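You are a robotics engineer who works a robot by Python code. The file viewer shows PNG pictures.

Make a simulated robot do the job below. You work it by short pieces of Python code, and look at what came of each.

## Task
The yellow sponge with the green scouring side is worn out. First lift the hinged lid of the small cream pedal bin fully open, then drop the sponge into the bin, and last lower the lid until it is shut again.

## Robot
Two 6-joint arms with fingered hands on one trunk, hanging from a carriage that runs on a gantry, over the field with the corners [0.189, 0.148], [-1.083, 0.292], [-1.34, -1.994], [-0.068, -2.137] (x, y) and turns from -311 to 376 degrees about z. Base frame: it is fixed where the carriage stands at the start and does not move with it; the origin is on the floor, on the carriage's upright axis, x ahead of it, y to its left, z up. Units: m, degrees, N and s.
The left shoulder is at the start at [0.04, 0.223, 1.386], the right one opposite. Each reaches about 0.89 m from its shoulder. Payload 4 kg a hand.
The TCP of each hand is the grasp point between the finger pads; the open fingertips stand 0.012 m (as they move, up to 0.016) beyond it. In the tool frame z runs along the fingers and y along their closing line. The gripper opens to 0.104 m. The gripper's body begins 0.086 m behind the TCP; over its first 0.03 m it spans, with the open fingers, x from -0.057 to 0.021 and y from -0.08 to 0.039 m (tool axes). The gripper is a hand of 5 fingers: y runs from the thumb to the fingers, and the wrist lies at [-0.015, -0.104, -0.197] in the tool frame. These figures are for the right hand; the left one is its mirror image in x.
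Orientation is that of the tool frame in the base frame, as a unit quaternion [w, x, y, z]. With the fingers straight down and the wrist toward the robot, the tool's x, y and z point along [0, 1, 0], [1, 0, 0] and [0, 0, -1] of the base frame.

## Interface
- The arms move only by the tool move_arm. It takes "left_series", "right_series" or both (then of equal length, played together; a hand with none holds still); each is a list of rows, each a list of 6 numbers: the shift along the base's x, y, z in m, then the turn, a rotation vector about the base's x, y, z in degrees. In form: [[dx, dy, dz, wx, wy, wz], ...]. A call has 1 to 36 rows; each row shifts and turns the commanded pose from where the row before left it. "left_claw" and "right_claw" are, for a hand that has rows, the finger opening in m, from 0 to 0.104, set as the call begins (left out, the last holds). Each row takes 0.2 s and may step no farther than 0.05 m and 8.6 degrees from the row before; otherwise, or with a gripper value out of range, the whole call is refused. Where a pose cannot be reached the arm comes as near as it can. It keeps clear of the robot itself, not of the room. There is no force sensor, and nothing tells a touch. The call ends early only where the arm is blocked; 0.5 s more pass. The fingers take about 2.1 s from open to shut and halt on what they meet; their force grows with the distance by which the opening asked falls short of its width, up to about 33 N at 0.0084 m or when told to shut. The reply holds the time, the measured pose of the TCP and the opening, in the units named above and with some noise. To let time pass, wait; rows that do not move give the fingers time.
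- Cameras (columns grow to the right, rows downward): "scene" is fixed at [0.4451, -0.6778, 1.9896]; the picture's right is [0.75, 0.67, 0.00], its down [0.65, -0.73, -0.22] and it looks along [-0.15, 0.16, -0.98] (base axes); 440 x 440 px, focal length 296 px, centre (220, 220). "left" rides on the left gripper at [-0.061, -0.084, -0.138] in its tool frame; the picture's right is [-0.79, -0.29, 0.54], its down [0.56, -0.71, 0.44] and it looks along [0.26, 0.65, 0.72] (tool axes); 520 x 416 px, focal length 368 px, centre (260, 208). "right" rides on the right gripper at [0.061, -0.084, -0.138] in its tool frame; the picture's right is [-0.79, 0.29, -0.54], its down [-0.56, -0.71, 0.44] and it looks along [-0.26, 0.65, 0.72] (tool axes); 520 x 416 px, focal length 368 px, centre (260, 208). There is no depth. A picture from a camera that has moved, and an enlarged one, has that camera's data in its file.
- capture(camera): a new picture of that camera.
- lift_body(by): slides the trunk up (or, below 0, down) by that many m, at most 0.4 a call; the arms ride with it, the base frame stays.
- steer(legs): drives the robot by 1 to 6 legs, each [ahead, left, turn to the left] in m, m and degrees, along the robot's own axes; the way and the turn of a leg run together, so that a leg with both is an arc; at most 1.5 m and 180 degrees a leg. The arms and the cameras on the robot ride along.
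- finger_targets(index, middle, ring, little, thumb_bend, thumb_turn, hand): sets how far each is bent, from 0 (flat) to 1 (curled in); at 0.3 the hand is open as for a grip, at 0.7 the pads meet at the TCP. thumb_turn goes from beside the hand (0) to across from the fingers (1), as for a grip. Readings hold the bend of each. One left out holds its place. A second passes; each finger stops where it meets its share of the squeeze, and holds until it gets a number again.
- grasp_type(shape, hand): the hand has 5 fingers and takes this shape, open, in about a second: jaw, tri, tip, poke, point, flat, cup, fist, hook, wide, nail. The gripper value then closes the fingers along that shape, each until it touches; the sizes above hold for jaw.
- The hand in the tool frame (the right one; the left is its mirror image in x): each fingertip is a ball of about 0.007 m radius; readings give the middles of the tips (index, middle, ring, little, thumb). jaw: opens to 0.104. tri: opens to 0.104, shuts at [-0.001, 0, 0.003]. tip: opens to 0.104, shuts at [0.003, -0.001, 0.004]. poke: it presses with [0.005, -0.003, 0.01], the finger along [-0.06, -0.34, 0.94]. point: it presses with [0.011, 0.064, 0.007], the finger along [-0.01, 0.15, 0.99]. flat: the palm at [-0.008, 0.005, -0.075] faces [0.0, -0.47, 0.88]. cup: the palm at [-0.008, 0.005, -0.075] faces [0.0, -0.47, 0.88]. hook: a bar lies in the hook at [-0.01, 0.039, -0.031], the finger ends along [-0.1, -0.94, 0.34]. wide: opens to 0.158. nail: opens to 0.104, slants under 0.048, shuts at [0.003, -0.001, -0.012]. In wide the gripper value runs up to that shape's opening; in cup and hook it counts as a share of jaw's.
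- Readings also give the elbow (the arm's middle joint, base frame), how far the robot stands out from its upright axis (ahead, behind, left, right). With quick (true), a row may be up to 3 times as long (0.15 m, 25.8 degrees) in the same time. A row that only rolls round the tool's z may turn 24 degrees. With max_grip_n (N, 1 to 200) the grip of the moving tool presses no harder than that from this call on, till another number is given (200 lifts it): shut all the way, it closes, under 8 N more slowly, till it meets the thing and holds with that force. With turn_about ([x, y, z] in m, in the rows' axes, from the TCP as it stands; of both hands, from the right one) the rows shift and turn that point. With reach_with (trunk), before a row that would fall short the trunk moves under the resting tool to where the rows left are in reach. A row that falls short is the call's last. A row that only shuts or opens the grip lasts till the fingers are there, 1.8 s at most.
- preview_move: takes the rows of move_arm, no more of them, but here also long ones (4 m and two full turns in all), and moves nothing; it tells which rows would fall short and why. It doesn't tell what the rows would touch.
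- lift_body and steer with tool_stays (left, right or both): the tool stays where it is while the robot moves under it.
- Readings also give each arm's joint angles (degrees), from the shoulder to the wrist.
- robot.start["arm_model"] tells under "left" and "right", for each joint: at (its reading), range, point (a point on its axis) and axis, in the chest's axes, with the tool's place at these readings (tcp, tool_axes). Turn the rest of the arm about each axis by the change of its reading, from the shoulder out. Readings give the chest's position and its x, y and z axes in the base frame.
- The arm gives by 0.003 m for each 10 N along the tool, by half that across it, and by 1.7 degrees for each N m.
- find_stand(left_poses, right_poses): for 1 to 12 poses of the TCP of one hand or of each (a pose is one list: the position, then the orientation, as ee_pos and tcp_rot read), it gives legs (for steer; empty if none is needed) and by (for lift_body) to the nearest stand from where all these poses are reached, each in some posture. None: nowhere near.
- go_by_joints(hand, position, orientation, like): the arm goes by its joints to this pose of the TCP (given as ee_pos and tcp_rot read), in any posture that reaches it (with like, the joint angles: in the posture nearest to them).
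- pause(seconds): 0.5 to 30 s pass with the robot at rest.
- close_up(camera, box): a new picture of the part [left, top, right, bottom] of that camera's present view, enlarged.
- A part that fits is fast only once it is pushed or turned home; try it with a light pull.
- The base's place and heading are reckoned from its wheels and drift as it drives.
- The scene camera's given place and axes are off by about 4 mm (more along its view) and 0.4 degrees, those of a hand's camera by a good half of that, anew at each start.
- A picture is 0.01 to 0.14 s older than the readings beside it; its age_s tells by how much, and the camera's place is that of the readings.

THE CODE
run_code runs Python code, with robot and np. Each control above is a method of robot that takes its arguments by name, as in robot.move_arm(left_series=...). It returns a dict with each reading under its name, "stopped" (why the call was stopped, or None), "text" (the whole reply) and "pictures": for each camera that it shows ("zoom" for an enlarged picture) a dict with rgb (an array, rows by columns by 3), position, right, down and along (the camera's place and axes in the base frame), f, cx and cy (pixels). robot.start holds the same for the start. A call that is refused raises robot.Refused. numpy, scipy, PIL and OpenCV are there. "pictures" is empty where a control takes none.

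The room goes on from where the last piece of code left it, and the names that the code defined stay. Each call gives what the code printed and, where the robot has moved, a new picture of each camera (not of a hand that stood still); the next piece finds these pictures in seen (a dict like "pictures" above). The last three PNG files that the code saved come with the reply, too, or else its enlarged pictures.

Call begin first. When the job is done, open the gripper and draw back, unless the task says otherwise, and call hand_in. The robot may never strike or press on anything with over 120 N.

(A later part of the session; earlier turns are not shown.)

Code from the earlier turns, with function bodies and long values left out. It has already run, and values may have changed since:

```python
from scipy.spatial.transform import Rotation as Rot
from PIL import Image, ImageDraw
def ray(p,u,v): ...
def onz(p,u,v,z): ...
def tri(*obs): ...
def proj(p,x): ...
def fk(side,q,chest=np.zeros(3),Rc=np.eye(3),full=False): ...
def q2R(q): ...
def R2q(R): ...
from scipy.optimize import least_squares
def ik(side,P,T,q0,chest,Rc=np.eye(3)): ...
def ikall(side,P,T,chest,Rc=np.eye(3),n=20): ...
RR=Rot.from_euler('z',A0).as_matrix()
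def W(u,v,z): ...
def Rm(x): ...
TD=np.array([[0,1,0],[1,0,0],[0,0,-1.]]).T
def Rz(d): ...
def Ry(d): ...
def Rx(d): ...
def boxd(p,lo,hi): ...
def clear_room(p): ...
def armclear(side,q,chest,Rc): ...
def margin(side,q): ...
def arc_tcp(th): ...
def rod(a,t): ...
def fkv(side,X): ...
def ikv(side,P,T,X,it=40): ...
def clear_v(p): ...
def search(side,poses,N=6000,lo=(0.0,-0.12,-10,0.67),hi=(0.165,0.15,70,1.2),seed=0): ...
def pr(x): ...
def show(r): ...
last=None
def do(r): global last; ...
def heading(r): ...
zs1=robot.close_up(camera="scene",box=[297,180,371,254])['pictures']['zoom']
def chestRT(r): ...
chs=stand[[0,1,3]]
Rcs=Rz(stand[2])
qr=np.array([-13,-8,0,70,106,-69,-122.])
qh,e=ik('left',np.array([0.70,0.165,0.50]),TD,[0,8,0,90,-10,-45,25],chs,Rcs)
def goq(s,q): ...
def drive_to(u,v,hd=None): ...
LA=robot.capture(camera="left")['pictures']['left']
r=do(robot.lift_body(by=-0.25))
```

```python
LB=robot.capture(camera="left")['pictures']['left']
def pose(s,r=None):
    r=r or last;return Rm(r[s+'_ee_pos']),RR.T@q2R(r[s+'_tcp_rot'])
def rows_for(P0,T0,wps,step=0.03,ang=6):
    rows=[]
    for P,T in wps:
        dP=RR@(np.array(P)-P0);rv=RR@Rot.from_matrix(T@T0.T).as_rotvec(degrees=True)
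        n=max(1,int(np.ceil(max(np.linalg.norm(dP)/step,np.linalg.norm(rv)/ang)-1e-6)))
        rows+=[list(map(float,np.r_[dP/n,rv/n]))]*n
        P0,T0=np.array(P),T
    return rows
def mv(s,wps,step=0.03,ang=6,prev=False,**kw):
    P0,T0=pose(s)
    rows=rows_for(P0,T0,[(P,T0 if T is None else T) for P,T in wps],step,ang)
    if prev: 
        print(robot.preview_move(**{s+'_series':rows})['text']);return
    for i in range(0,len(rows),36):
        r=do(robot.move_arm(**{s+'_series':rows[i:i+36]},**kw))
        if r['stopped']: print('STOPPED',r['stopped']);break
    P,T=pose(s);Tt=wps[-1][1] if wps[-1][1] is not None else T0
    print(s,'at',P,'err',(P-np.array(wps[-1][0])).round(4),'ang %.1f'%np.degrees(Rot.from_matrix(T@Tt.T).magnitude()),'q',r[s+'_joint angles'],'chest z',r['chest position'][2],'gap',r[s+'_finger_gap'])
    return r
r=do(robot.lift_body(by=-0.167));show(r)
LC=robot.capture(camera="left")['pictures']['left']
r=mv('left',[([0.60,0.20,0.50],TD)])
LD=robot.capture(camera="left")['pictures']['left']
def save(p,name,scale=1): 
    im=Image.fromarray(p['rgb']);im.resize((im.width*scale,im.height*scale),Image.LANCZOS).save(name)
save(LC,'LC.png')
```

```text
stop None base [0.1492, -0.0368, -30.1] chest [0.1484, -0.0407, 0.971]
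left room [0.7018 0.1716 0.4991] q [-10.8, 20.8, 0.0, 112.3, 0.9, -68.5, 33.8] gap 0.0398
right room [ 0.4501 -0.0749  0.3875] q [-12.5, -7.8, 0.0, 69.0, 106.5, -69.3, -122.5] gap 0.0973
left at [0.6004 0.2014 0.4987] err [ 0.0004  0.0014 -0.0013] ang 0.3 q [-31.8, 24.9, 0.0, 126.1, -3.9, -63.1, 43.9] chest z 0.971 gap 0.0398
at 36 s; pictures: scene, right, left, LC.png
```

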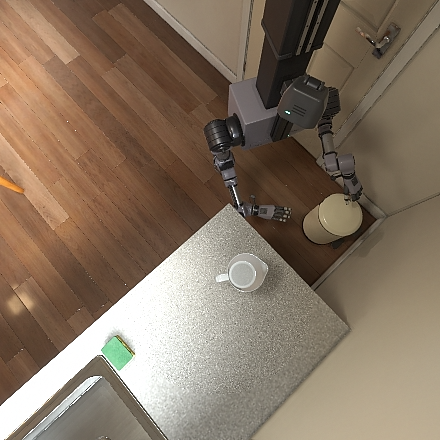

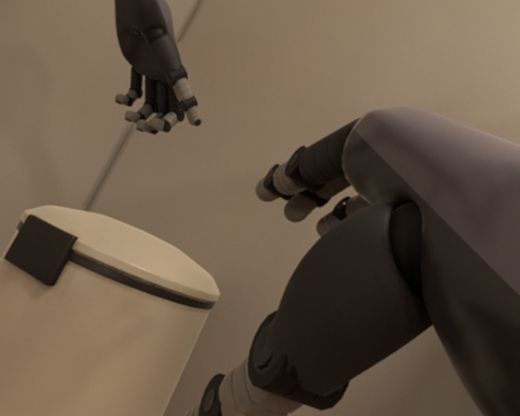

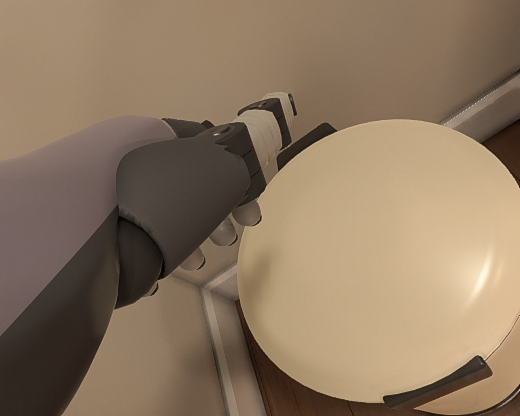

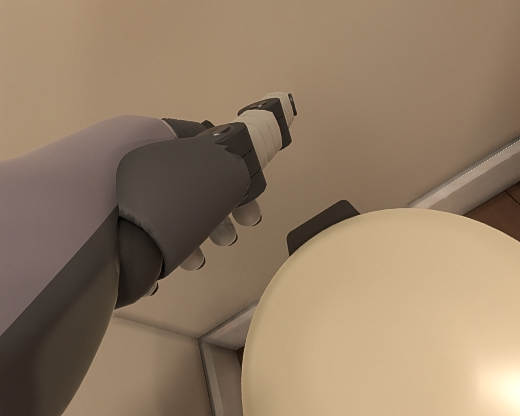

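```python
RD=robot.capture(camera="right")['pictures']['right']
r=mv('left',[([0.62,0.30,0.50],TD)])
LE=robot.capture(camera="left")['pictures']['left']
def crops(items,name,size=100,scale=4):
    ims=[]
    for p,(cx,cy) in items:
        x0,y0=int(cx-size/2),int(cy-size/2)
        im=Image.fromarray(p['rgb']).crop((x0,y0,x0+size,y0+size)).resize((size*scale,size*scale),Image.BICUBIC)
        a=np.asarray(im).astype(float);im=Image.fromarray((255*(a/255)**0.7).astype('uint8'))
        d=ImageDraw.Draw(im)
        for x in range((x0//20+1)*20,x0+size,20): d.line([((x-x0)*scale,0),((x-x0)*scale,8)],fill=(0,255,255));d.text(((x-x0)*scale+2,8),str(x),fill=(0,255,255))
        for y in range((y0//20+1)*20,y0+size,20): d.line([(0,(y-y0)*scale),(8,(y-y0)*scale)],fill=(0,255,255));d.text((10,(y-y0)*scale-5),str(y),fill=(0,255,255))
        ims.append(im)
    nc=min(3,len(ims));nr=(len(ims)+nc-1)//nc
    o=Image.new('RGB',(nc*size*scale,nr*size*scale))
    for i,im in enumerate(ims): o.paste(im,((i%nc)*size*scale,(i//nc)*size*scale))
    o.save(name)
tabg=W(0.825,0.165,0.335)
its=[(p,proj(p,tabg)) for p in(LA,LB,LC,LD,LE)]
print([i[1] for i in its])
crops(its,'tabs.png')
```

```text
STOPPED stopped in row 4 (left hand): the arm was blocked; the commanded pose is now the measured one
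left at [0.6129 0.2625 0.4989] err [-0.0071 -0.0375 -0.0011] ang 0.4 q [-44.5, 50.6, 0.0, 122.1, -1.1, -49.7, 69.7] chest z 0.9701 gap 0.0398
[array([419.9815, 317.7568]), array([376.6043, 275.9749]), array([321.1415, 223.6895]), array([307.9995, 146.832 ]), array([359.4706, 119.5521])]
at 39 s; pictures: scene, left, tabs.png
```

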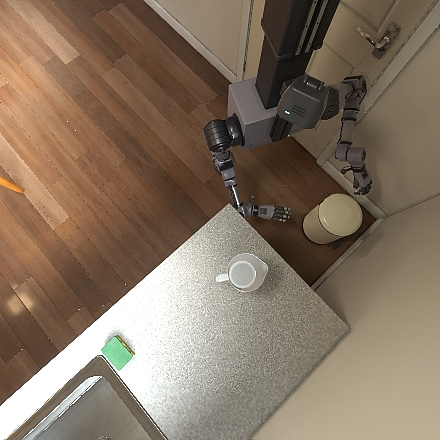

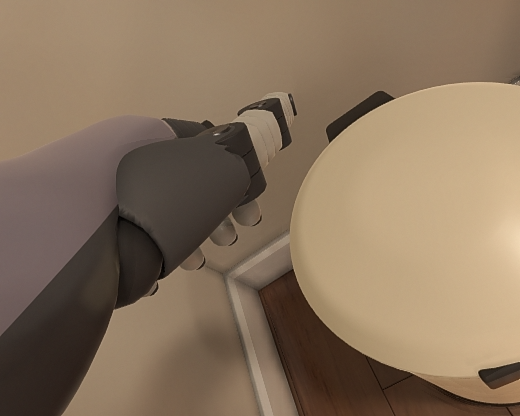

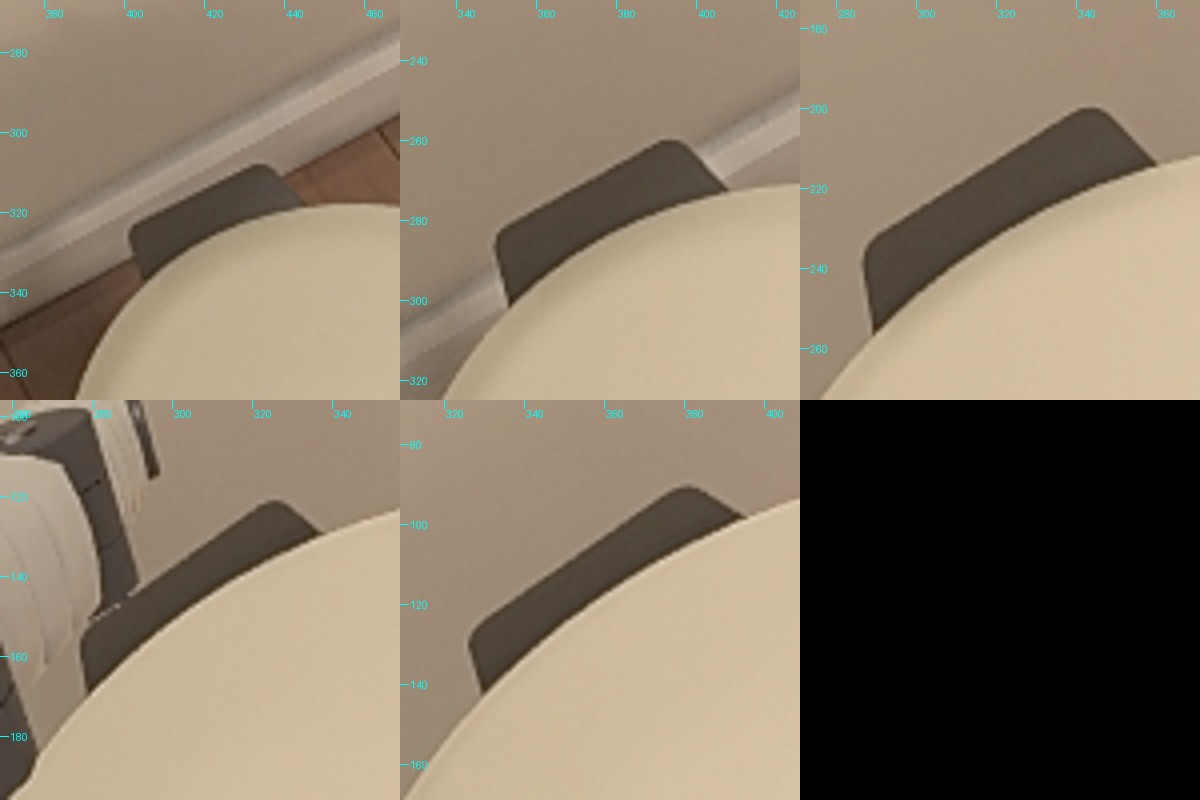

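```python
print('elbow now',Rm(last['left_elbow']), last['stands out'])
def roomchest(r=None):
    ch,Rc=chestRT(r or last);return Rm(ch),RR.T@Rc
def check(s,wps,verbose=False):
    ch,Rc=roomchest();q=np.array(last[s+'_joint angles']);P0,T0=pose(s);mc=9;mm=999;me=0
    for P,T in wps:
        T=T0 if T is None else T;P=np.array(P)
        rv=Rot.from_matrix(T@T0.T).as_rotvec()
        n=max(1,int(np.ceil(max(np.linalg.norm(P-P0)/0.02,np.degrees(np.linalg.norm(rv))/6))))
        for k in range(1,n+1):
            q,e=ik(s,P0+(P-P0)*k/n,Rot.from_rotvec(rv*k/n).as_matrix()@T0,q,ch,Rc)
            c=armclear(s,q,ch,Rc);mc=min(mc,c);mm=min(mm,margin(s,q));me=max(me,e)
            if verbose: print((P0+(P-P0)*k/n).round(3),q.round(),'elb',fk(s,q,ch,Rc,True)[2][3].round(3),round(c,3),round(e,4))
        P0,T0=P,T
    return mc,mm,me,q
print(check('left',[([0.62,0.30,0.50],TD)],True))
robot.close_up(camera="scene",box=[300,20,420,140])
_mv=mv
def mv(s,wps,force=False,**kw):
    mc,mm,me,q=check(s,wps)
    print('check: clear %.3f margin %.0f err %.4f'%(mc,mm,me))
    if (mc<0.04 or me>0.01) and not force: print('NOT MOVED');return
    return _mv(s,wps,**kw)
r=mv('left',[([0.66,0.17,0.50],TD)],force=True,step=0.02)
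print('elbow now',Rm(last['left_elbow']))
```

```text
elbow now [0.2663 0.4602 0.7959] [0.38, 0.166, 0.568, 0.287]
[0.616 0.281 0.499] [-51.  61.   0. 120.  -4. -44.  83.] elb [0.299 0.482 0.84 ] -0.07 0.0
[0.62 0.3  0.5 ] [-61.  75.   0. 116. -14. -39. 107.] elb [0.357 0.492 0.9  ] -0.13 0.0152
(np.float64(-0.12964208829283236), np.float64(5.273079211337233), np.float64(0.015226654511501896), array([-60.7269,  75.0964,   0.    , 115.6216, -13.7753, -39.3099,
       106.823 ]))
check: clear -0.019 margin 22 err 0.0000
left at [0.6582 0.172  0.5007] err [-0.0018  0.002   0.0007] ang 0.2 q [-17.7, 19.3, 0.0, 118.9, -2.1, -68.7, 35.5] chest z 0.9709 gap 0.0398
elbow now [0.2587 0.2925 0.6506]
at 43 s; pictures: scene, right, left, 037_zoom.png
```

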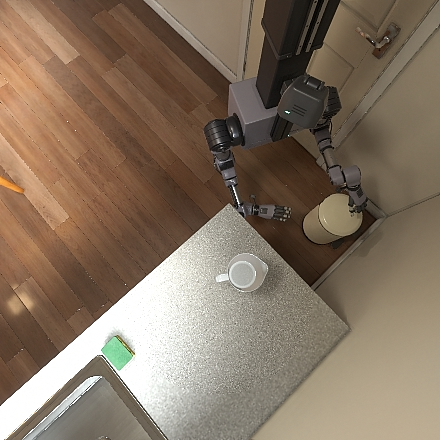

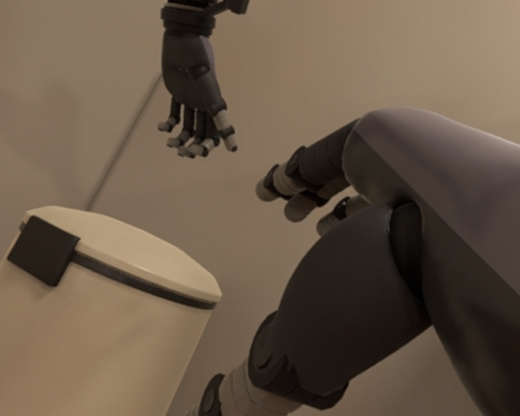

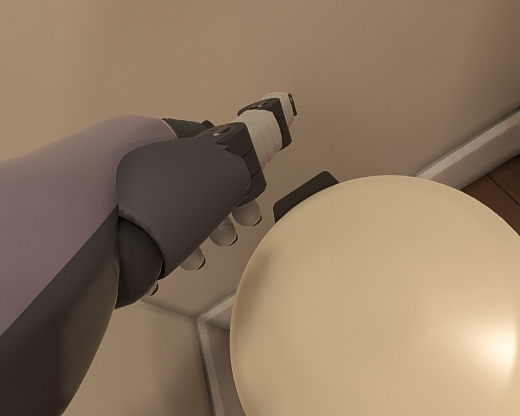

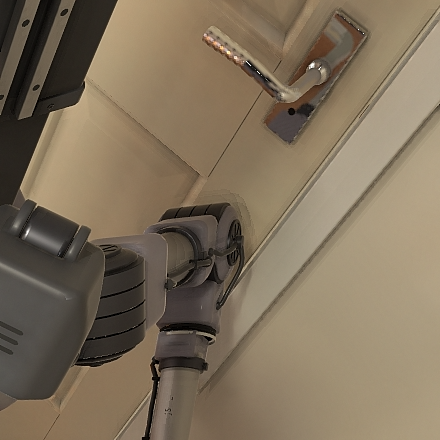

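```python
a,e=tri((LA,400.75,323.75),(LB,349,283),(LC,286.25,234.25),(LD,276.25,153.5),(LE,325.25,127));print(Rm(a),e)
b,e=tri((LA,435.25,307),(LB,395.25,258.5),(LC,344.75,197.75),(LD,326,119.75),(LE,380.5,89.5));print(Rm(b),e)
print(np.linalg.norm(a-b))
zr=robot.close_up(camera="right",box=[0,180,120,300])['pictures']['zoom']
hg=W(0.60,0.165,0.33)
crops([(LD,(440,375)),(RD,(60,245))],'hinge.png',size=130,scale=4)
```

```text
[0.8264 0.1979 0.3538] [0.0004, 0.0009, 0.0021, 0.0008, 0.0013]
[0.824  0.1318 0.3529] [0.0003, 0.0005, 0.0015, 0.0002, 0.0012]
0.06610681796006665
at 45 s; pictures: hinge.png
```

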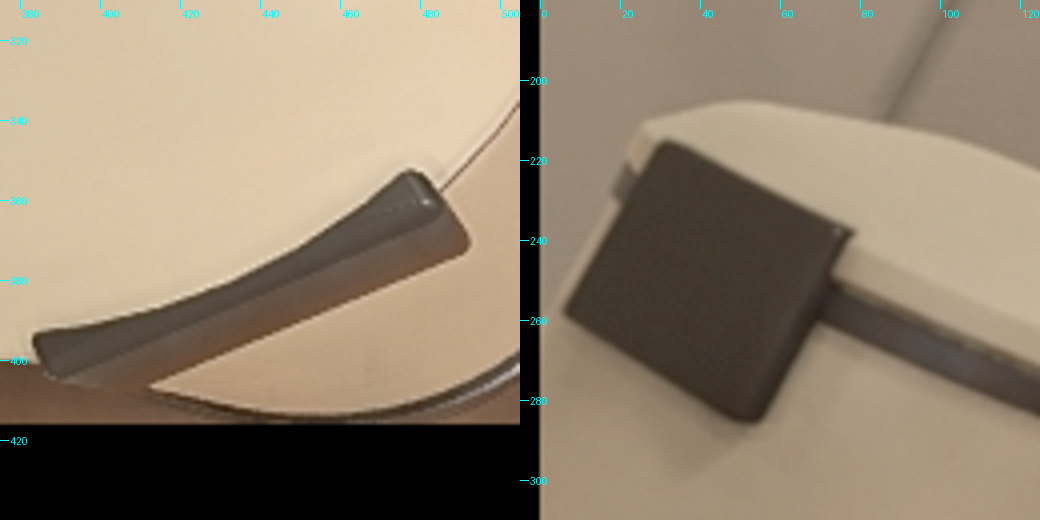

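```python
for o in [((LD,482.5,361.3),(RD,73.7,237.5)),((LD,387.5,403.7),(RD,31.2,215)),((LD,492.5,372.5),(RD,52.5,285.7))]:
    x,e=tri(*o);print(Rm(x),e)
# rim fit
def rimfit(obs):
    def f(x):
        out=[]
        for p,u,v in obs:
            w=Rm(onz(p,u,v,x[2]));out.append(np.hypot(w[0]-x[0],w[1]-x[1])-x[3])
        return out
    s=least_squares(f,[0.71,0.165,0.35,0.1]);return s.x,np.round(s.fun,4)
obs=[(LD,237,262),(LD,243,315),(LD,276,174),(LD,395,119),(LD,338,131),(LD,440,125),(LD,500,160),(LD,300,377),(LD,370,400),(LD,510,336),
 (LC,242,375),(LC,290,256),(LC,360,214),(LC,410,208),(LC,500,232),(LB,323,385),(LB,353,301),(LB,408,272),(LB,440,271),(LB,510,292),
 (LE,290,235),(LE,329,142),(LE,395,98),(LE,470,82),(LE,340,343),(LE,430,374),(LA,385,385),(LA,404,337),(LA,460,318)]
print(rimfit(obs))
x,e=tri((LC,199,338),(LB,249,353),(LA,302,367),(LD,201,288),(LE,225,275));print('skirting top corner',Rm(x),e)
print(Rm(onz(LB,280,361,0)),Rm(onz(LB,520,226,0)),Rm(onz(LE,259,290,0)))
print('scene rim',rimfit([(zs1,125,200),(zs1,240,81),(zs1,390,220),(zs1,270,332),(zs1,160,283),(zs1,350,125),(zs1,350,305)]))
for uv in[(340,340),(390,295)]: print(Rm(onz(zs1,*uv,0.353)))
```

```text
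[0.5585 0.1416 0.3575] [0.0001, 0.0001]
[0.5603 0.2071 0.3583] [0.0006, 0.0006]
[0.5584 0.1393 0.3111] [0.0022, 0.0022]
(array([0.6823, 0.1706, 0.3534, 0.125 ]), array([ 0.0004,  0.0012, -0.0001, -0.0012, -0.001 , -0.0015, -0.0006,
       -0.0029, -0.0002,  0.003 , -0.003 , -0.0021, -0.0011, -0.0011,
       -0.0009, -0.0007,  0.0014,  0.0013, -0.0002,  0.0009,  0.0004,
        0.0035,  0.0025,  0.0009,  0.0031, -0.0011, -0.0013,  0.0015,
       -0.0009]))
skirting top corner [0.9259 0.517  0.0934] [0.0012, 0.0018, 0.001, 0.0024, 0.0017]
[0.9126 0.4979 0.    ] [ 0.9136 -0.0847  0.    ] [0.9138 0.4998 0.    ]
scene rim (array([ 0.5179, -0.624 ,  1.9896,  0.    ]), array([ 0., -0.,  0., -0., -0., -0., -0.]))
[0.8193 0.1154 0.353 ]
[0.8217 0.1827 0.353 ]
at 45 s; pictures: none, as the robot has not moved
```

```python
print(last['left_bend'],last['left_fingertips'])
r=do(robot.finger_targets(hand="left",little=0.5,middle=0.55,thumb_bend=0.2,thumb_turn=0.0))
print(r['left_bend'],r['left_fingertips'],r['left_shape'])
robot.capture(camera="left")
robot.close_up(camera="right",box=[120,0,300,180])
```

```text
[0.59, 0.52, 0.58, 0.67, 0.77, 0.13] [[-0.0078, 0.0332, -0.0162], [0.0106, 0.037, -0.0103], [0.029, 0.0307, -0.0161], [0.0471, 0.0208, -0.031], [-0.0494, 0.0479, -0.0421]]
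[0.59, 0.56, 0.58, 0.7, 0.35, 0.0] [[-0.0078, 0.0332, -0.0162], [0.0105, 0.026, 0.0031], [0.029, 0.0307, -0.0161], [0.0453, 0.0131, -0.0197], [-0.1077, -0.0278, -0.08]] fingers
at 49 s; pictures: scene, left, 043_zoom.png
```

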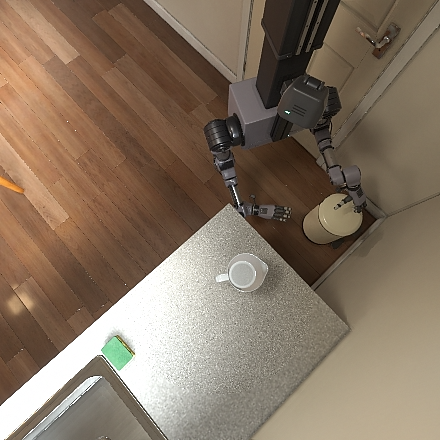

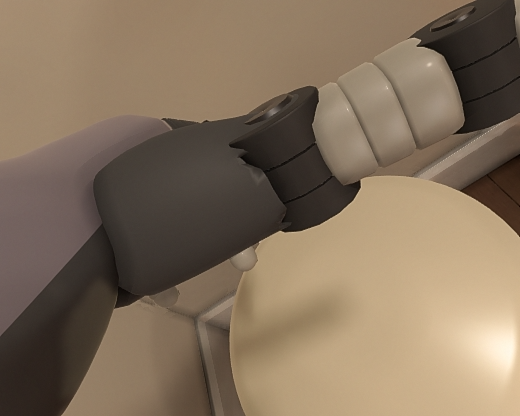

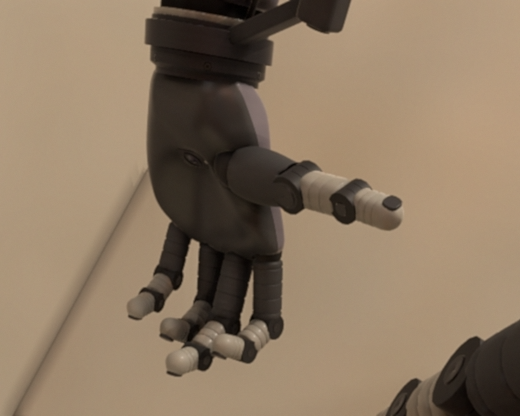

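```python
r=do(robot.grasp_type(shape="hook",hand="left"));print(r['left_bend'],r['left_fingertips'])
robot.close_up(camera="right",box=[120,0,300,180])
r=do(robot.finger_targets(hand="left",little=0.3,thumb_bend=0.6,thumb_turn=0.05))
print(r['left_bend'],r['left_fingertips'],r['left_shape'])
robot.close_up(camera="right",box=[120,0,300,180])
```

```text
[0.59, 0.53, 0.58, 0.67, 0.76, 0.13] [[-0.0078, 0.0332, -0.0162], [0.0097, 0.0367, -0.0095], [0.029, 0.0307, -0.0161], [0.0481, 0.0212, -0.0293], [-0.0512, 0.0471, -0.0423]]
[0.59, 0.53, 0.58, 0.63, 0.41, 0.05] [[-0.0078, 0.0332, -0.0162], [0.0097, 0.0367, -0.0095], [0.029, 0.0307, -0.0161], [0.0486, 0.0218, -0.0189], [-0.0928, 0.0053, -0.0585]] fingers
at 54 s; pictures: scene, left, 046_zoom.png, 048_zoom.png
```

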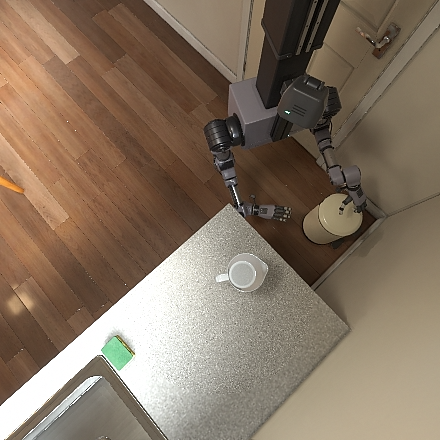

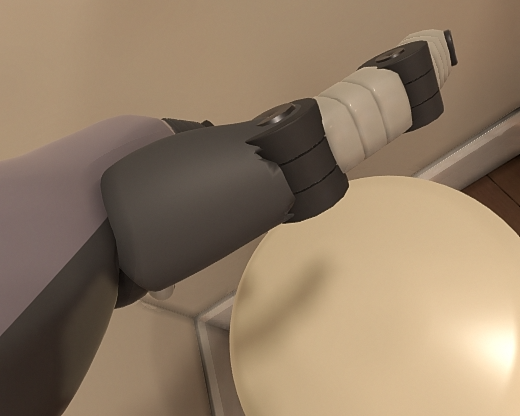

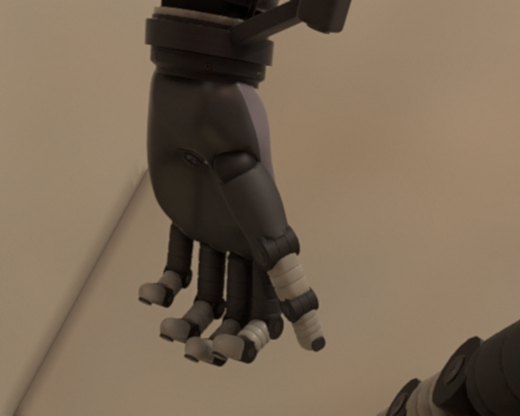

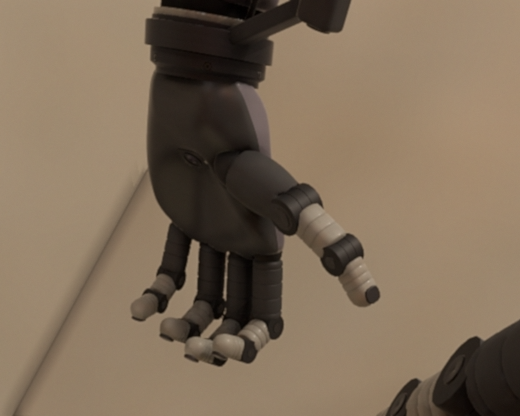

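```python
r=do(robot.pause(seconds=1.5));print(r['left_bend'],r['left_fingertips'])
robot.capture(camera="left")
robot.close_up(camera="right",box=[120,0,300,180])
```

```text
[0.59, 0.53, 0.58, 0.33, 0.41, 0.05] [[-0.0078, 0.0332, -0.0162], [0.0097, 0.0367, -0.0095], [0.029, 0.0307, -0.0161], [0.0546, 0.0517, -0.0165], [-0.0938, 0.0013, -0.0599]]
at 58 s; pictures: scene, 052_zoom.png
```

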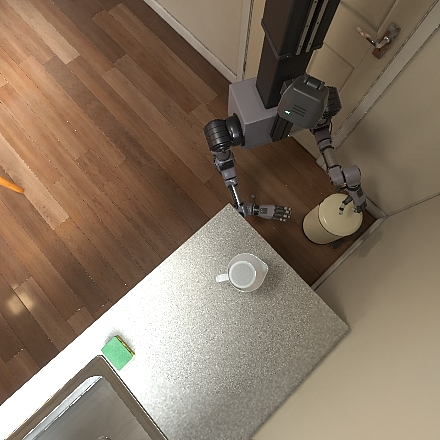

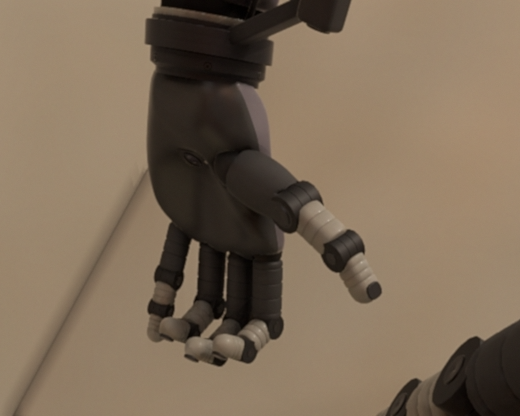

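```python
r=do(robot.grasp_type(shape="hook",hand="left"))
r=do(robot.finger_targets(hand="left",little=0.3));r=do(robot.pause(seconds=1.5));print(r['left_fingertips'])
YAW=-2.0
ax=Rz(YAW)@np.array([1,0,0.]);lat=Rz(YAW)@np.array([0,1,0.])
Hh=np.array([0.563,0.174,0.350]);TH=Rz(YAW)@TD
TIP=np.array([0.006,0.033,-0.015])
def arc(th,rad=0.252,off=-0.012,T=TH):
    t=np.radians(th);e1=ax*np.cos(t)+np.array([0,0,1])*np.sin(t);e2=-ax*np.sin(t)+np.array([0,0,1])*np.cos(t)
    return Hh+rad*e1+off*e2-T@TIP
ch,Rc=roomchest();print(ch)
for du,dz in[(0,-0.05),(0,0),(0,0.1),(-0.1,0.05),(-0.12,0)]:
    q=np.array(last['left_joint angles']);print('du,dz',du,dz)
    for th,P in [('pre',arc(0,0.282,-0.02))]+[(th,arc(th)) for th in range(0,116,15)]:
        c2=ch+[du,0,dz]
        q,e=ik('left',P,TH,q,c2,Rc);print('  ',th,P.round(3),q.round(),'%.3f %.3f'%(e,armclear('left',q,c2,Rc)))
```

```text
[[-0.0078, 0.0332, -0.0162], [0.0097, 0.0367, -0.0095], [0.029, 0.0307, -0.0161], [0.0539, 0.0459, -0.0151], [-0.0505, 0.048, -0.0409]]
[ 0.1522 -0.0245  0.9709]
du,dz 0 -0.05
   pre [0.812 0.159 0.315] [ 12.  14.   0.  63.   0. -41.  23.] 0.000 0.147
   0 [0.782 0.16  0.323] [  6.  14.   0.  73.  -1. -44.  25.] 0.000 0.172
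   15 [0.776 0.161 0.389] [  3.  17.   0.  88.   2. -57.  26.] 0.000 0.165
   30 [0.754 0.161 0.451] [ -1.  20.   0. 103.   4. -68.  28.] 0.000 0.152
   45 [0.716 0.163 0.505] [ -6.  24.   0. 118.   6. -78.  32.] 0.000 0.121
   60 [0.666 0.164 0.547] [-13.  28.   0. 132.   6. -85.  38.] 0.000 0.088
   75 [0.607 0.166 0.575] [-20.  28.   0. 144.   4. -91.  41.] 0.019 0.071
   90 [0.542 0.169 0.587] [-15.  -2.   0. 144. -21. -99.  13.] 0.233 0.188
   105 [0.476 0.171 0.582] [-25. -23.   0. 144. -37. -82.   2.] 0.368 0.188
du,dz 0 0
   pre [0.812 0.159 0.315] [ 18.  12.   0.  45.  -2. -28.  23.] 0.000 0.147
   0 [0.782 0.16  0.323] [ 10.  12.   0.  58.  -3. -33.  25.] 0.000 0.176
   15 [0.776 0.161 0.389] [  4.  15.   0.  78.  -0. -48.  25.] 0.000 0.167
   30 [0.754 0.161 0.451] [ -1.  18.   0.  95.   2. -60.  27.] 0.000 0.152
   45 [0.716 0.163 0.505] [ -8.  20.   0. 111.   2. -69.  31.] 0.000 0.134
   60 [0.666 0.164 0.547] [-15.  23.   0. 125.   2. -77.  35.] 0.000 0.108
   75 [0.607 0.166 0.575] [-24.  23.   0. 138.  -1. -81.  37.] 0.000 0.088
   90 [0.542 0.169 0.587] [-32.  12.   0. 144. -10. -79.  30.] 0.073 0.126
   105 [0.476 0.171 0.582] [-47.  -3.   0. 144. -19. -60.  24.] 0.183 0.177
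du,dz 0 0.1
   pre [0.812 0.159 0.315] [ 34.  14.   0.   7.  68.  -1. -50.] 0.231 0.188
   0 [0.782 0.16  0.323] [ 34.  13.   0.   4.  61.  -1. -43.] 0.119 0.188
   15 [0.776 0.161 0.389] [  14.   23.    0.   37. -145.   19.  172.] 0.043 0.113
   30 [0.754 0.161 0.451] [   4.   29.    0.   58. -136.   28.  172.] 0.169 0.065
   45 [0.716 0.163 0.505] [  -6.   36.    0.   72. -126.   31.  172.] 0.286 0.012
   60 [0.666 0.164 0.547] [ -19.   44.    0.   84. -114.   25.  172.] 0.390 -0.051
   75 [0.607 0.166 0.575] [ -36.   52.    0.   95. -102.   12.  172.] 0.460 -0.076
   90 [0.542 0.169 0.587] [-37.   9.   0. 130. -11. -60.  32.] 0.000 0.130
   105 [0.476 0.171 0.582] [-47.   1.   0. 133. -16. -52.  29.] 0.000 0.154
du,dz -0.1 0.05
   pre [0.812 0.159 0.315] [37. 13.  0. 11.  7. -9. 11.] 0.365 0.196
   0 [0.782 0.16  0.323] [36. 13.  0. 11.  2. -9. 16.] 0.236 0.197
   15 [0.776 0.161 0.389] [ 37.  14.   0.  17.   2. -20.  15.] 0.000 0.183
   30 [0.754 0.161 0.451] [ 19.  16.   0.  60.   4. -44.  20.] 0.000 0.168
   45 [0.716 0.163 0.505] [  9.  18.   0.  82.   4. -58.  23.] 0.000 0.151
   60 [0.666 0.164 0.547] [  0.  21.   0. 101.   5. -67.  28.] 0.000 0.137
   75 [0.607 0.166 0.575] [ -9.  23.   0. 116.   4. -73.  32.] 0.000 0.122
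   90 [0.542 0.169 0.587] [-20.  22.   0. 127.   0. -74.  36.] 0.000 0.100
   105 [0.476 0.171 0.582] [-31.  17.   0. 134.  -6. -71.  35.] 0.000 0.101
du,dz -0.12 0
   pre [0.812 0.159 0.315] [ 41.  14.   0.  11.   2. -12.  15.] 0.268 0.199
   0 [0.782 0.16  0.323] [ 40.  14.   0.  11.   1. -14.  16.] 0.135 0.200
   15 [0.776 0.161 0.389] [ 32.  15.   0.  38.   4. -35.  15.] 0.000 0.183
   30 [0.754 0.161 0.451] [ 21.  18.   0.  66.   6. -52.  19.] 0.000 0.175
   45 [0.716 0.163 0.505] [ 13.  21.   0.  86.   7. -65.  22.] 0.000 0.161
   60 [0.666 0.164 0.547] [  5.  24.   0. 104.   8. -75.  27.] 0.000 0.148
   75 [0.607 0.166 0.575] [ -4.  27.   0. 119.   8. -81.  33.] 0.000 0.112
   90 [0.542 0.169 0.587] [-15.  29.   0. 132.   6. -83.  39.] 0.000 0.080
   105 [0.476 0.171 0.582] [-27.  25.   0. 140.  -0. -81.  40.] 0.000 0.072
at 64 s; pictures: scene, left
```

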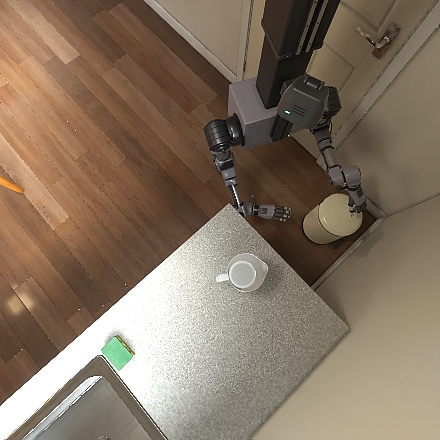

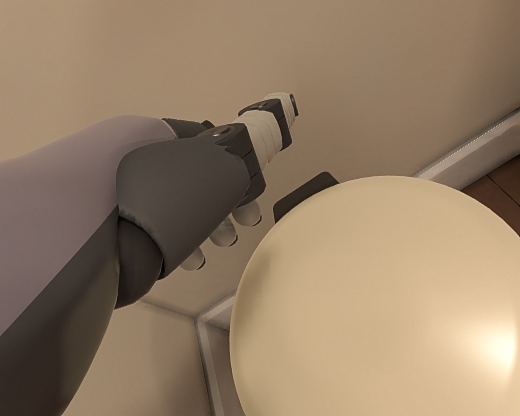

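```python
Ppre=arc(0,0.282,-0.018);print(Ppre)
r=mv('left',[([0.80,0.16,0.44],TH),([Ppre[0],Ppre[1],0.375],TH)],step=0.02)
LF=robot.capture(camera="left")['pictures']['left']
print(proj(LF,a),proj(LF,b))
robot.close_up(camera="scene",box=[310,170,390,250])
```

```text
[0.8116 0.1593 0.317 ]
check: clear 0.124 margin 29 err 0.0000
left at [0.8125 0.1582 0.376 ] err [ 0.0009 -0.0012  0.001 ] ang 0.2 q [11.5, 14.5, 0.0, 66.1, 0.5, -43.5, 23.0] chest z 0.9709 gap 0.0347
[225.8418 311.1508] [326.2414 248.692 ]
at 69 s; pictures: scene, left, 060_zoom.png
```

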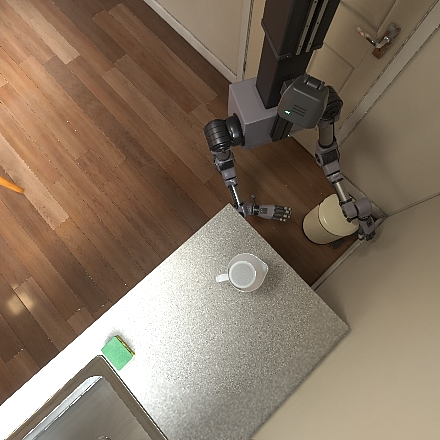

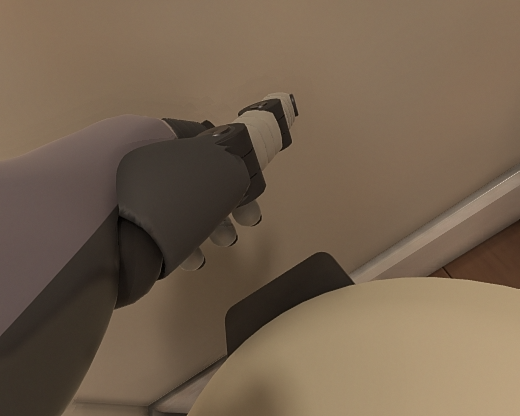

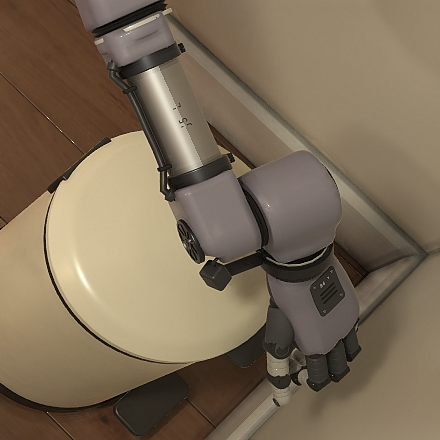

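```python
r=mv('left',[(Ppre,TH)],step=0.012)
LG=robot.capture(camera="left")['pictures']['left']
print(proj(LG,a),proj(LG,b))
robot.close_up(camera="scene",box=[325,195,385,255])
robot.close_up(camera="left",box=[160,140,380,316])
```

```text
check: clear 0.147 margin 36 err 0.0000
left at [0.8108 0.1589 0.3152] err [-0.0008 -0.0004 -0.0018] ang 0.2 q [17.3, 12.4, 0.0, 46.1, -2.3, -29.1, 23.5] chest z 0.9709 gap 0.0347
[141.1666 278.571 ] [261.9318 193.7147]
at 73 s; pictures: scene, left, 064_zoom.png, 065_zoom.png
```

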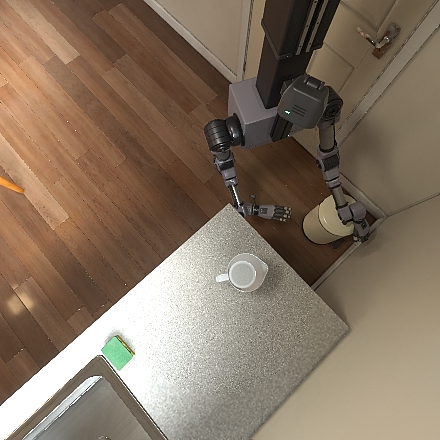

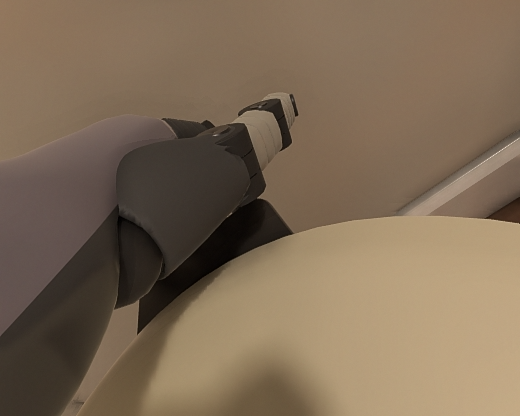

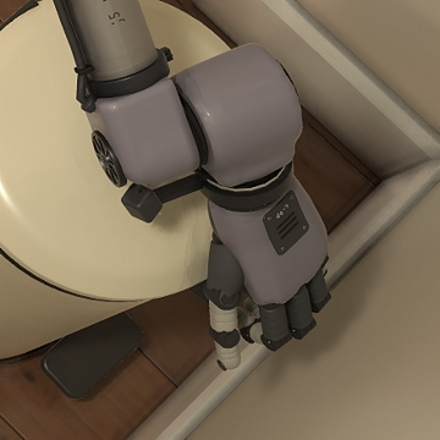

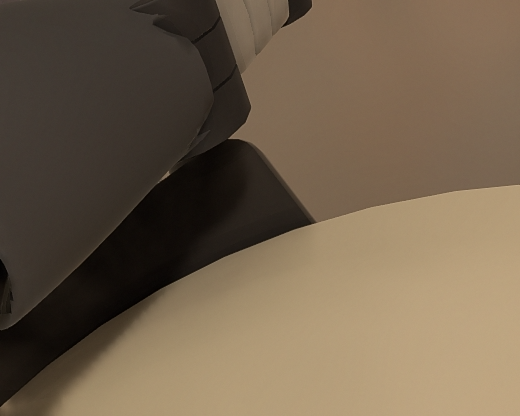

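```python
r=mv('left',[(arc(0,0.253,-0.016),TH)],step=0.007)
print(r['left_fingertips'])
robot.close_up(camera="right",box=[0,120,260,328])
r=mv('left',[(arc(t,0.253),TH) for t in(0,3,6,9,12)],step=0.008)
print(r['left_fingertips'])
robot.close_up(camera="right",box=[0,120,260,328])
robot.close_up(camera="scene",box=[295,175,385,265])
```

```text
check: clear 0.162 margin 35 err 0.0000
left at [0.7841 0.1614 0.3196] err [0.0014 0.0011 0.0006] ang 0.2 q [10.2, 12.3, 0.0, 56.9, -3.2, -33.0, 25.6] chest z 0.9709 gap 0.0347
[[-0.0078, 0.0332, -0.0162], [0.0097, 0.0367, -0.0095], [0.029, 0.0307, -0.0161], [0.0563, 0.055, -0.0179], [-0.0505, 0.048, -0.0409]]
check: clear 0.169 margin 35 err 0.0000
left at [0.7795 0.1599 0.3761] err [-0.0001 -0.0005  0.0002] ang 0.3 q [5.1, 14.2, 0.0, 74.2, -0.8, -45.4, 25.3] chest z 0.9709 gap 0.0347
[[-0.0078, 0.0332, -0.0162], [0.0097, 0.0367, -0.0095], [0.0284, 0.0316, -0.0155], [0.0563, 0.055, -0.0179], [-0.0505, 0.048, -0.0409]]
at 80 s; pictures: scene, left, 068_zoom.png, 070_zoom.png, 071_zoom.png
```

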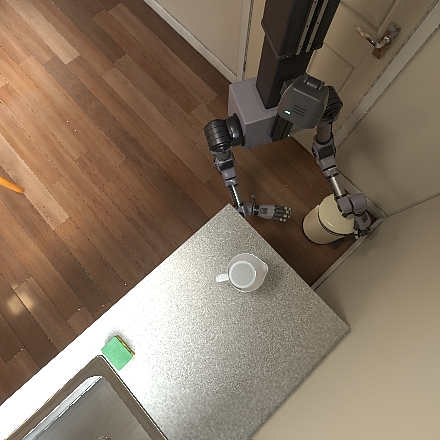

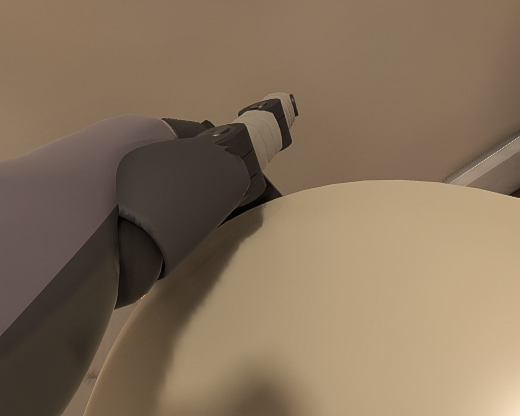

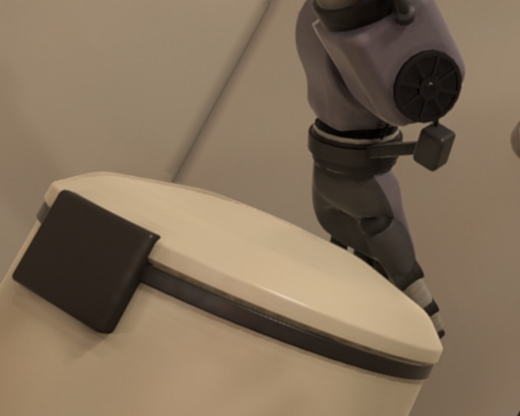

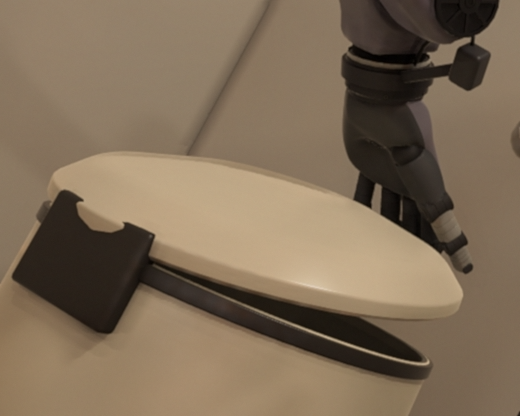

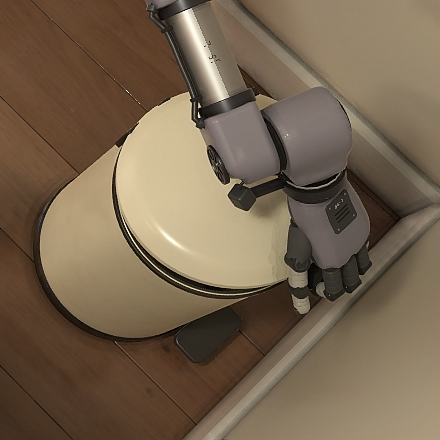

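```python
r=mv('left',[(arc(t,0.251),TH) for t in range(15,34,3)],step=0.015)
print(r['left_fingertips'])
robot.capture(camera="right")
robot.close_up(camera="scene",box=[295,165,385,255])
save(robot.capture(camera="right")['pictures']['right'],'r.png')
save(robot.close_up(camera="scene",box=[295,165,385,255])['pictures']['zoom'],'s.png')
```

```text
check: clear 0.149 margin 38 err 0.0000
left at [0.744  0.1608 0.4616] err [-0.0027 -0.0007 -0.    ] ang 0.3 q [-3.1, 17.9, 0.0, 98.8, 1.6, -61.5, 28.1] chest z 0.9709 gap 0.0347
[[-0.0078, 0.0332, -0.0162], [0.0097, 0.0367, -0.0095], [0.0296, 0.0309, -0.0156], [0.0563, 0.055, -0.0179], [-0.0505, 0.048, -0.0409]]
at 84 s; pictures: scene, left, r.png, s.png
```

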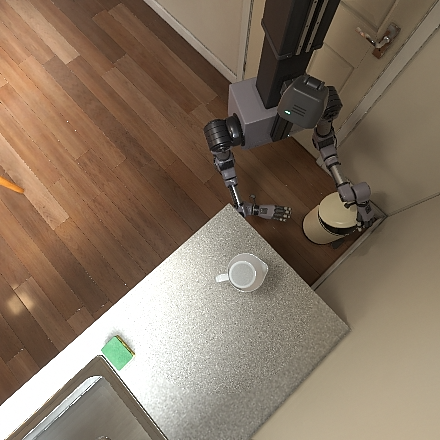

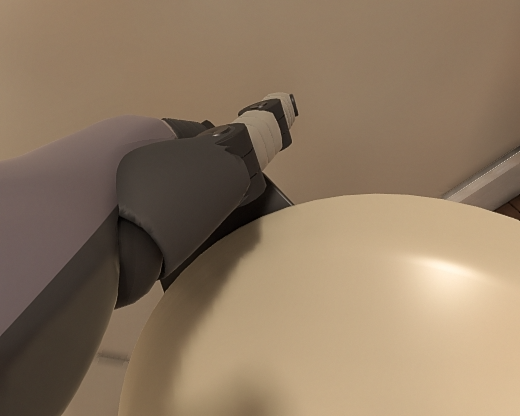

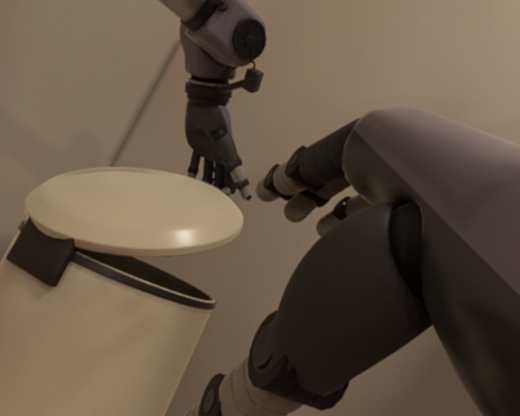

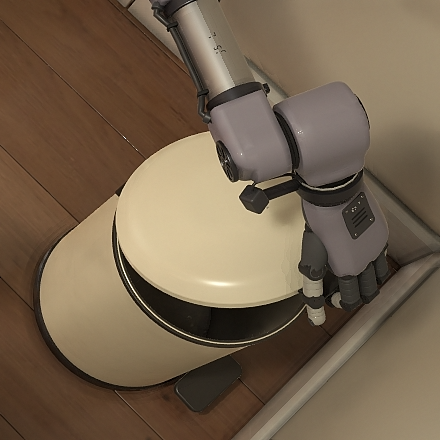

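```python
def lidpts(th,H=None):
    H=Hh if H is None else H
    t=np.radians(th);e1=ax*np.cos(t)+np.array([0,0,1])*np.sin(t);e2=-ax*np.sin(t)+np.array([0,0,1])*np.cos(t)
    c=[H+e1*(0.119+0.123*np.cos(s))+lat*0.123*np.sin(s)+e2*0.003 for s in np.linspace(0,2*np.pi,37)]
    tb=[H+e1*rr+lat*l+e2*0.003 for rr,l in((0.238,.033),(0.262,.033),(0.262,-.033),(0.238,-.033))]
    return np.array(c),np.array(tb)
def overlay(p,th,name,shift=np.zeros(3),scale=1):
    im=Image.fromarray(p['rgb']);im=im.resize((im.width*scale,im.height*scale),Image.LANCZOS);d=ImageDraw.Draw(im)
    for pts,col in zip(lidpts(th),((255,0,0),(0,255,0))):
        for x in pts:
            u,v=proj(p,RR@(x+shift))*scale;d.ellipse([u-1.5,v-1.5,u+1.5,v+1.5],fill=col)
    im.save(name)
r=mv('left',[(arc(t,0.250),TH) for t in range(36,55,3)],step=0.015)
print(r['left_fingertips'])
overlay(robot.capture(camera="left")['pictures']['left'],54,'l.png')
overlay(robot.capture(camera="right")['pictures']['right'],54,'r.png')
overlay(robot.close_up(camera="scene",box=[295,160,385,250])['pictures']['zoom'],54,'s.png',shift=np.array([-0.004,-0.016,0]))
```

```text
check: clear 0.119 margin 24 err 0.0000
left at [0.688  0.1653 0.5303] err [0.0016 0.0016 0.0001] ang 0.3 q [-11.8, 22.1, 0.0, 119.3, 2.7, -74.2, 32.9] chest z 0.9709 gap 0.0347
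[[-0.0078, 0.0332, -0.0162], [0.0097, 0.0367, -0.0095], [0.0296, 0.0309, -0.0156], [0.0563, 0.055, -0.0179], [-0.0505, 0.048, -0.0409]]
at 89 s; pictures: scene, left, l.png, r.png, s.png
```

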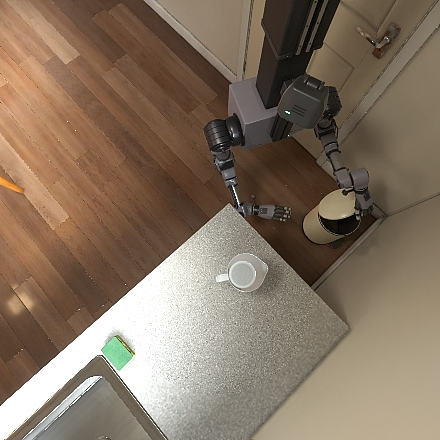

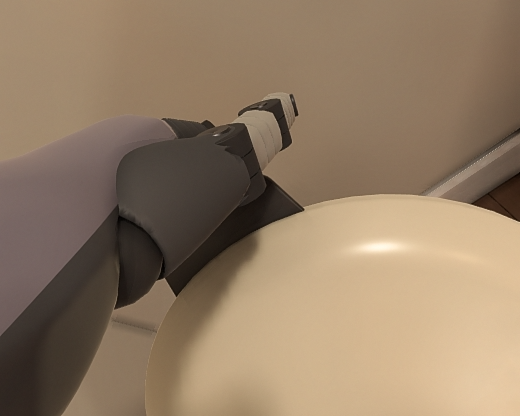

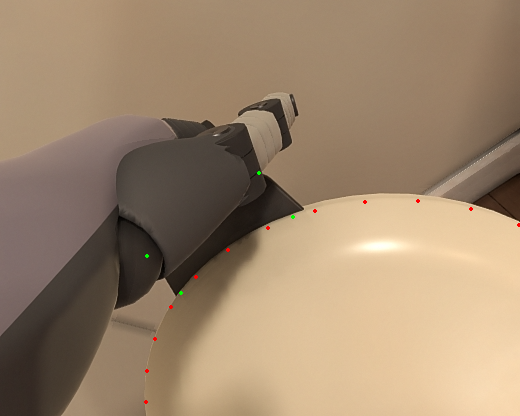

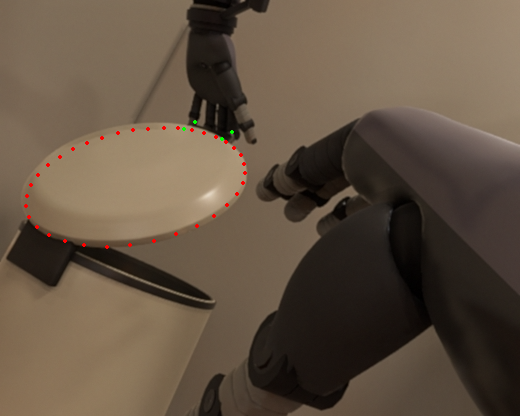

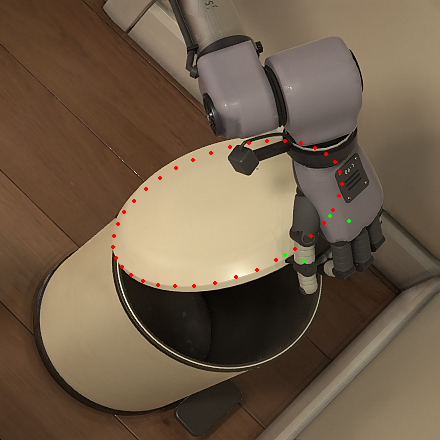

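```python
r=mv('left',[(arc(t,0.248),TH) for t in (57,60,63)],step=0.015)
ch,Rc=roomchest();q=np.array(last['left_joint angles'])
for dz in(0.04,0.08,0.12):
    q,e=ik('left',arc(63,0.248),TH,q,ch+[0,0,dz],Rc);print(dz,q.round(),e,armclear('left',q,ch+[0,0,dz],Rc))
for th in range(70,116,5):
    q,e=ik('left',arc(th,0.248),TH,q,ch+[0,0,dz],Rc);print(th,q.round(),round(e,4),armclear('left',q,ch+[0,0,dz],Rc))
r=do(robot.lift_body(by=0.12,tool_stays="left"));show(r)
overlay(robot.capture(camera="left")['pictures']['left'],63,'l.png')
```

```text
check: clear 0.104 margin 16 err 0.0000
left at [0.6524 0.1668 0.5503] err [-0.0006  0.0019 -0.0002] ang 0.0 q [-17.1, 22.6, 0.0, 127.8, 1.4, -77.5, 35.1] chest z 0.9709 gap 0.0347
0.04 [-18.  19.   0. 121.  -1. -70.  33.] 8.59304645674549e-13 0.10920087493822178
0.08 [-18.  16.   0. 115.  -3. -63.  32.] 9.69591665429703e-13 0.11089114128189977
0.12 [-18.  14.   0. 107.  -5. -56.  32.] 5.896915398109683e-13 0.1020502905120146
70 [-22.  13.   0. 113.  -6. -58.  33.] 0.0 0.10234642772752482
75 [-26.  13.   0. 117.  -8. -58.  33.] 0.0 0.10664452332065004
80 [-29.  12.   0. 120.  -9. -58.  33.] 0.0 0.11467777204851985
85 [-33.  10.   0. 123. -11. -57.  33.] 0.0 0.1264290610851126
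90 [-36.   8.   0. 125. -12. -56.  33.] 0.0 0.135586017277614
95 [-40.   6.   0. 127. -14. -54.  32.] 0.0 0.14031493935881317
100 [-43.   3.   0. 128. -16. -51.  31.] 0.0 0.14683889244403125
105 [-46.   1.   0. 128. -17. -48.  30.] 0.0 0.15461451052945152
110 [-50.  -2.   0. 128. -19. -44.  30.] 0.0 0.1629412452384481
115 [-52.  -4.   0. 126. -21. -40.  30.] 0.0 0.171048519024248
stop None base [0.1492, -0.0368, -30.1] chest [0.1486, -0.0417, 1.0873]
left room [0.6531 0.1655 0.5516] q [-17.8, 14.1, 0.0, 107.8, -5.0, -56.8, 31.7] gap 0.0347
right room [ 0.4509 -0.0726  0.5079] q [-13.0, -8.0, 0.0, 70.1, 106.0, -69.1, -121.8] gap 0.0973
at 96 s; pictures: scene, right, left, l.png
```

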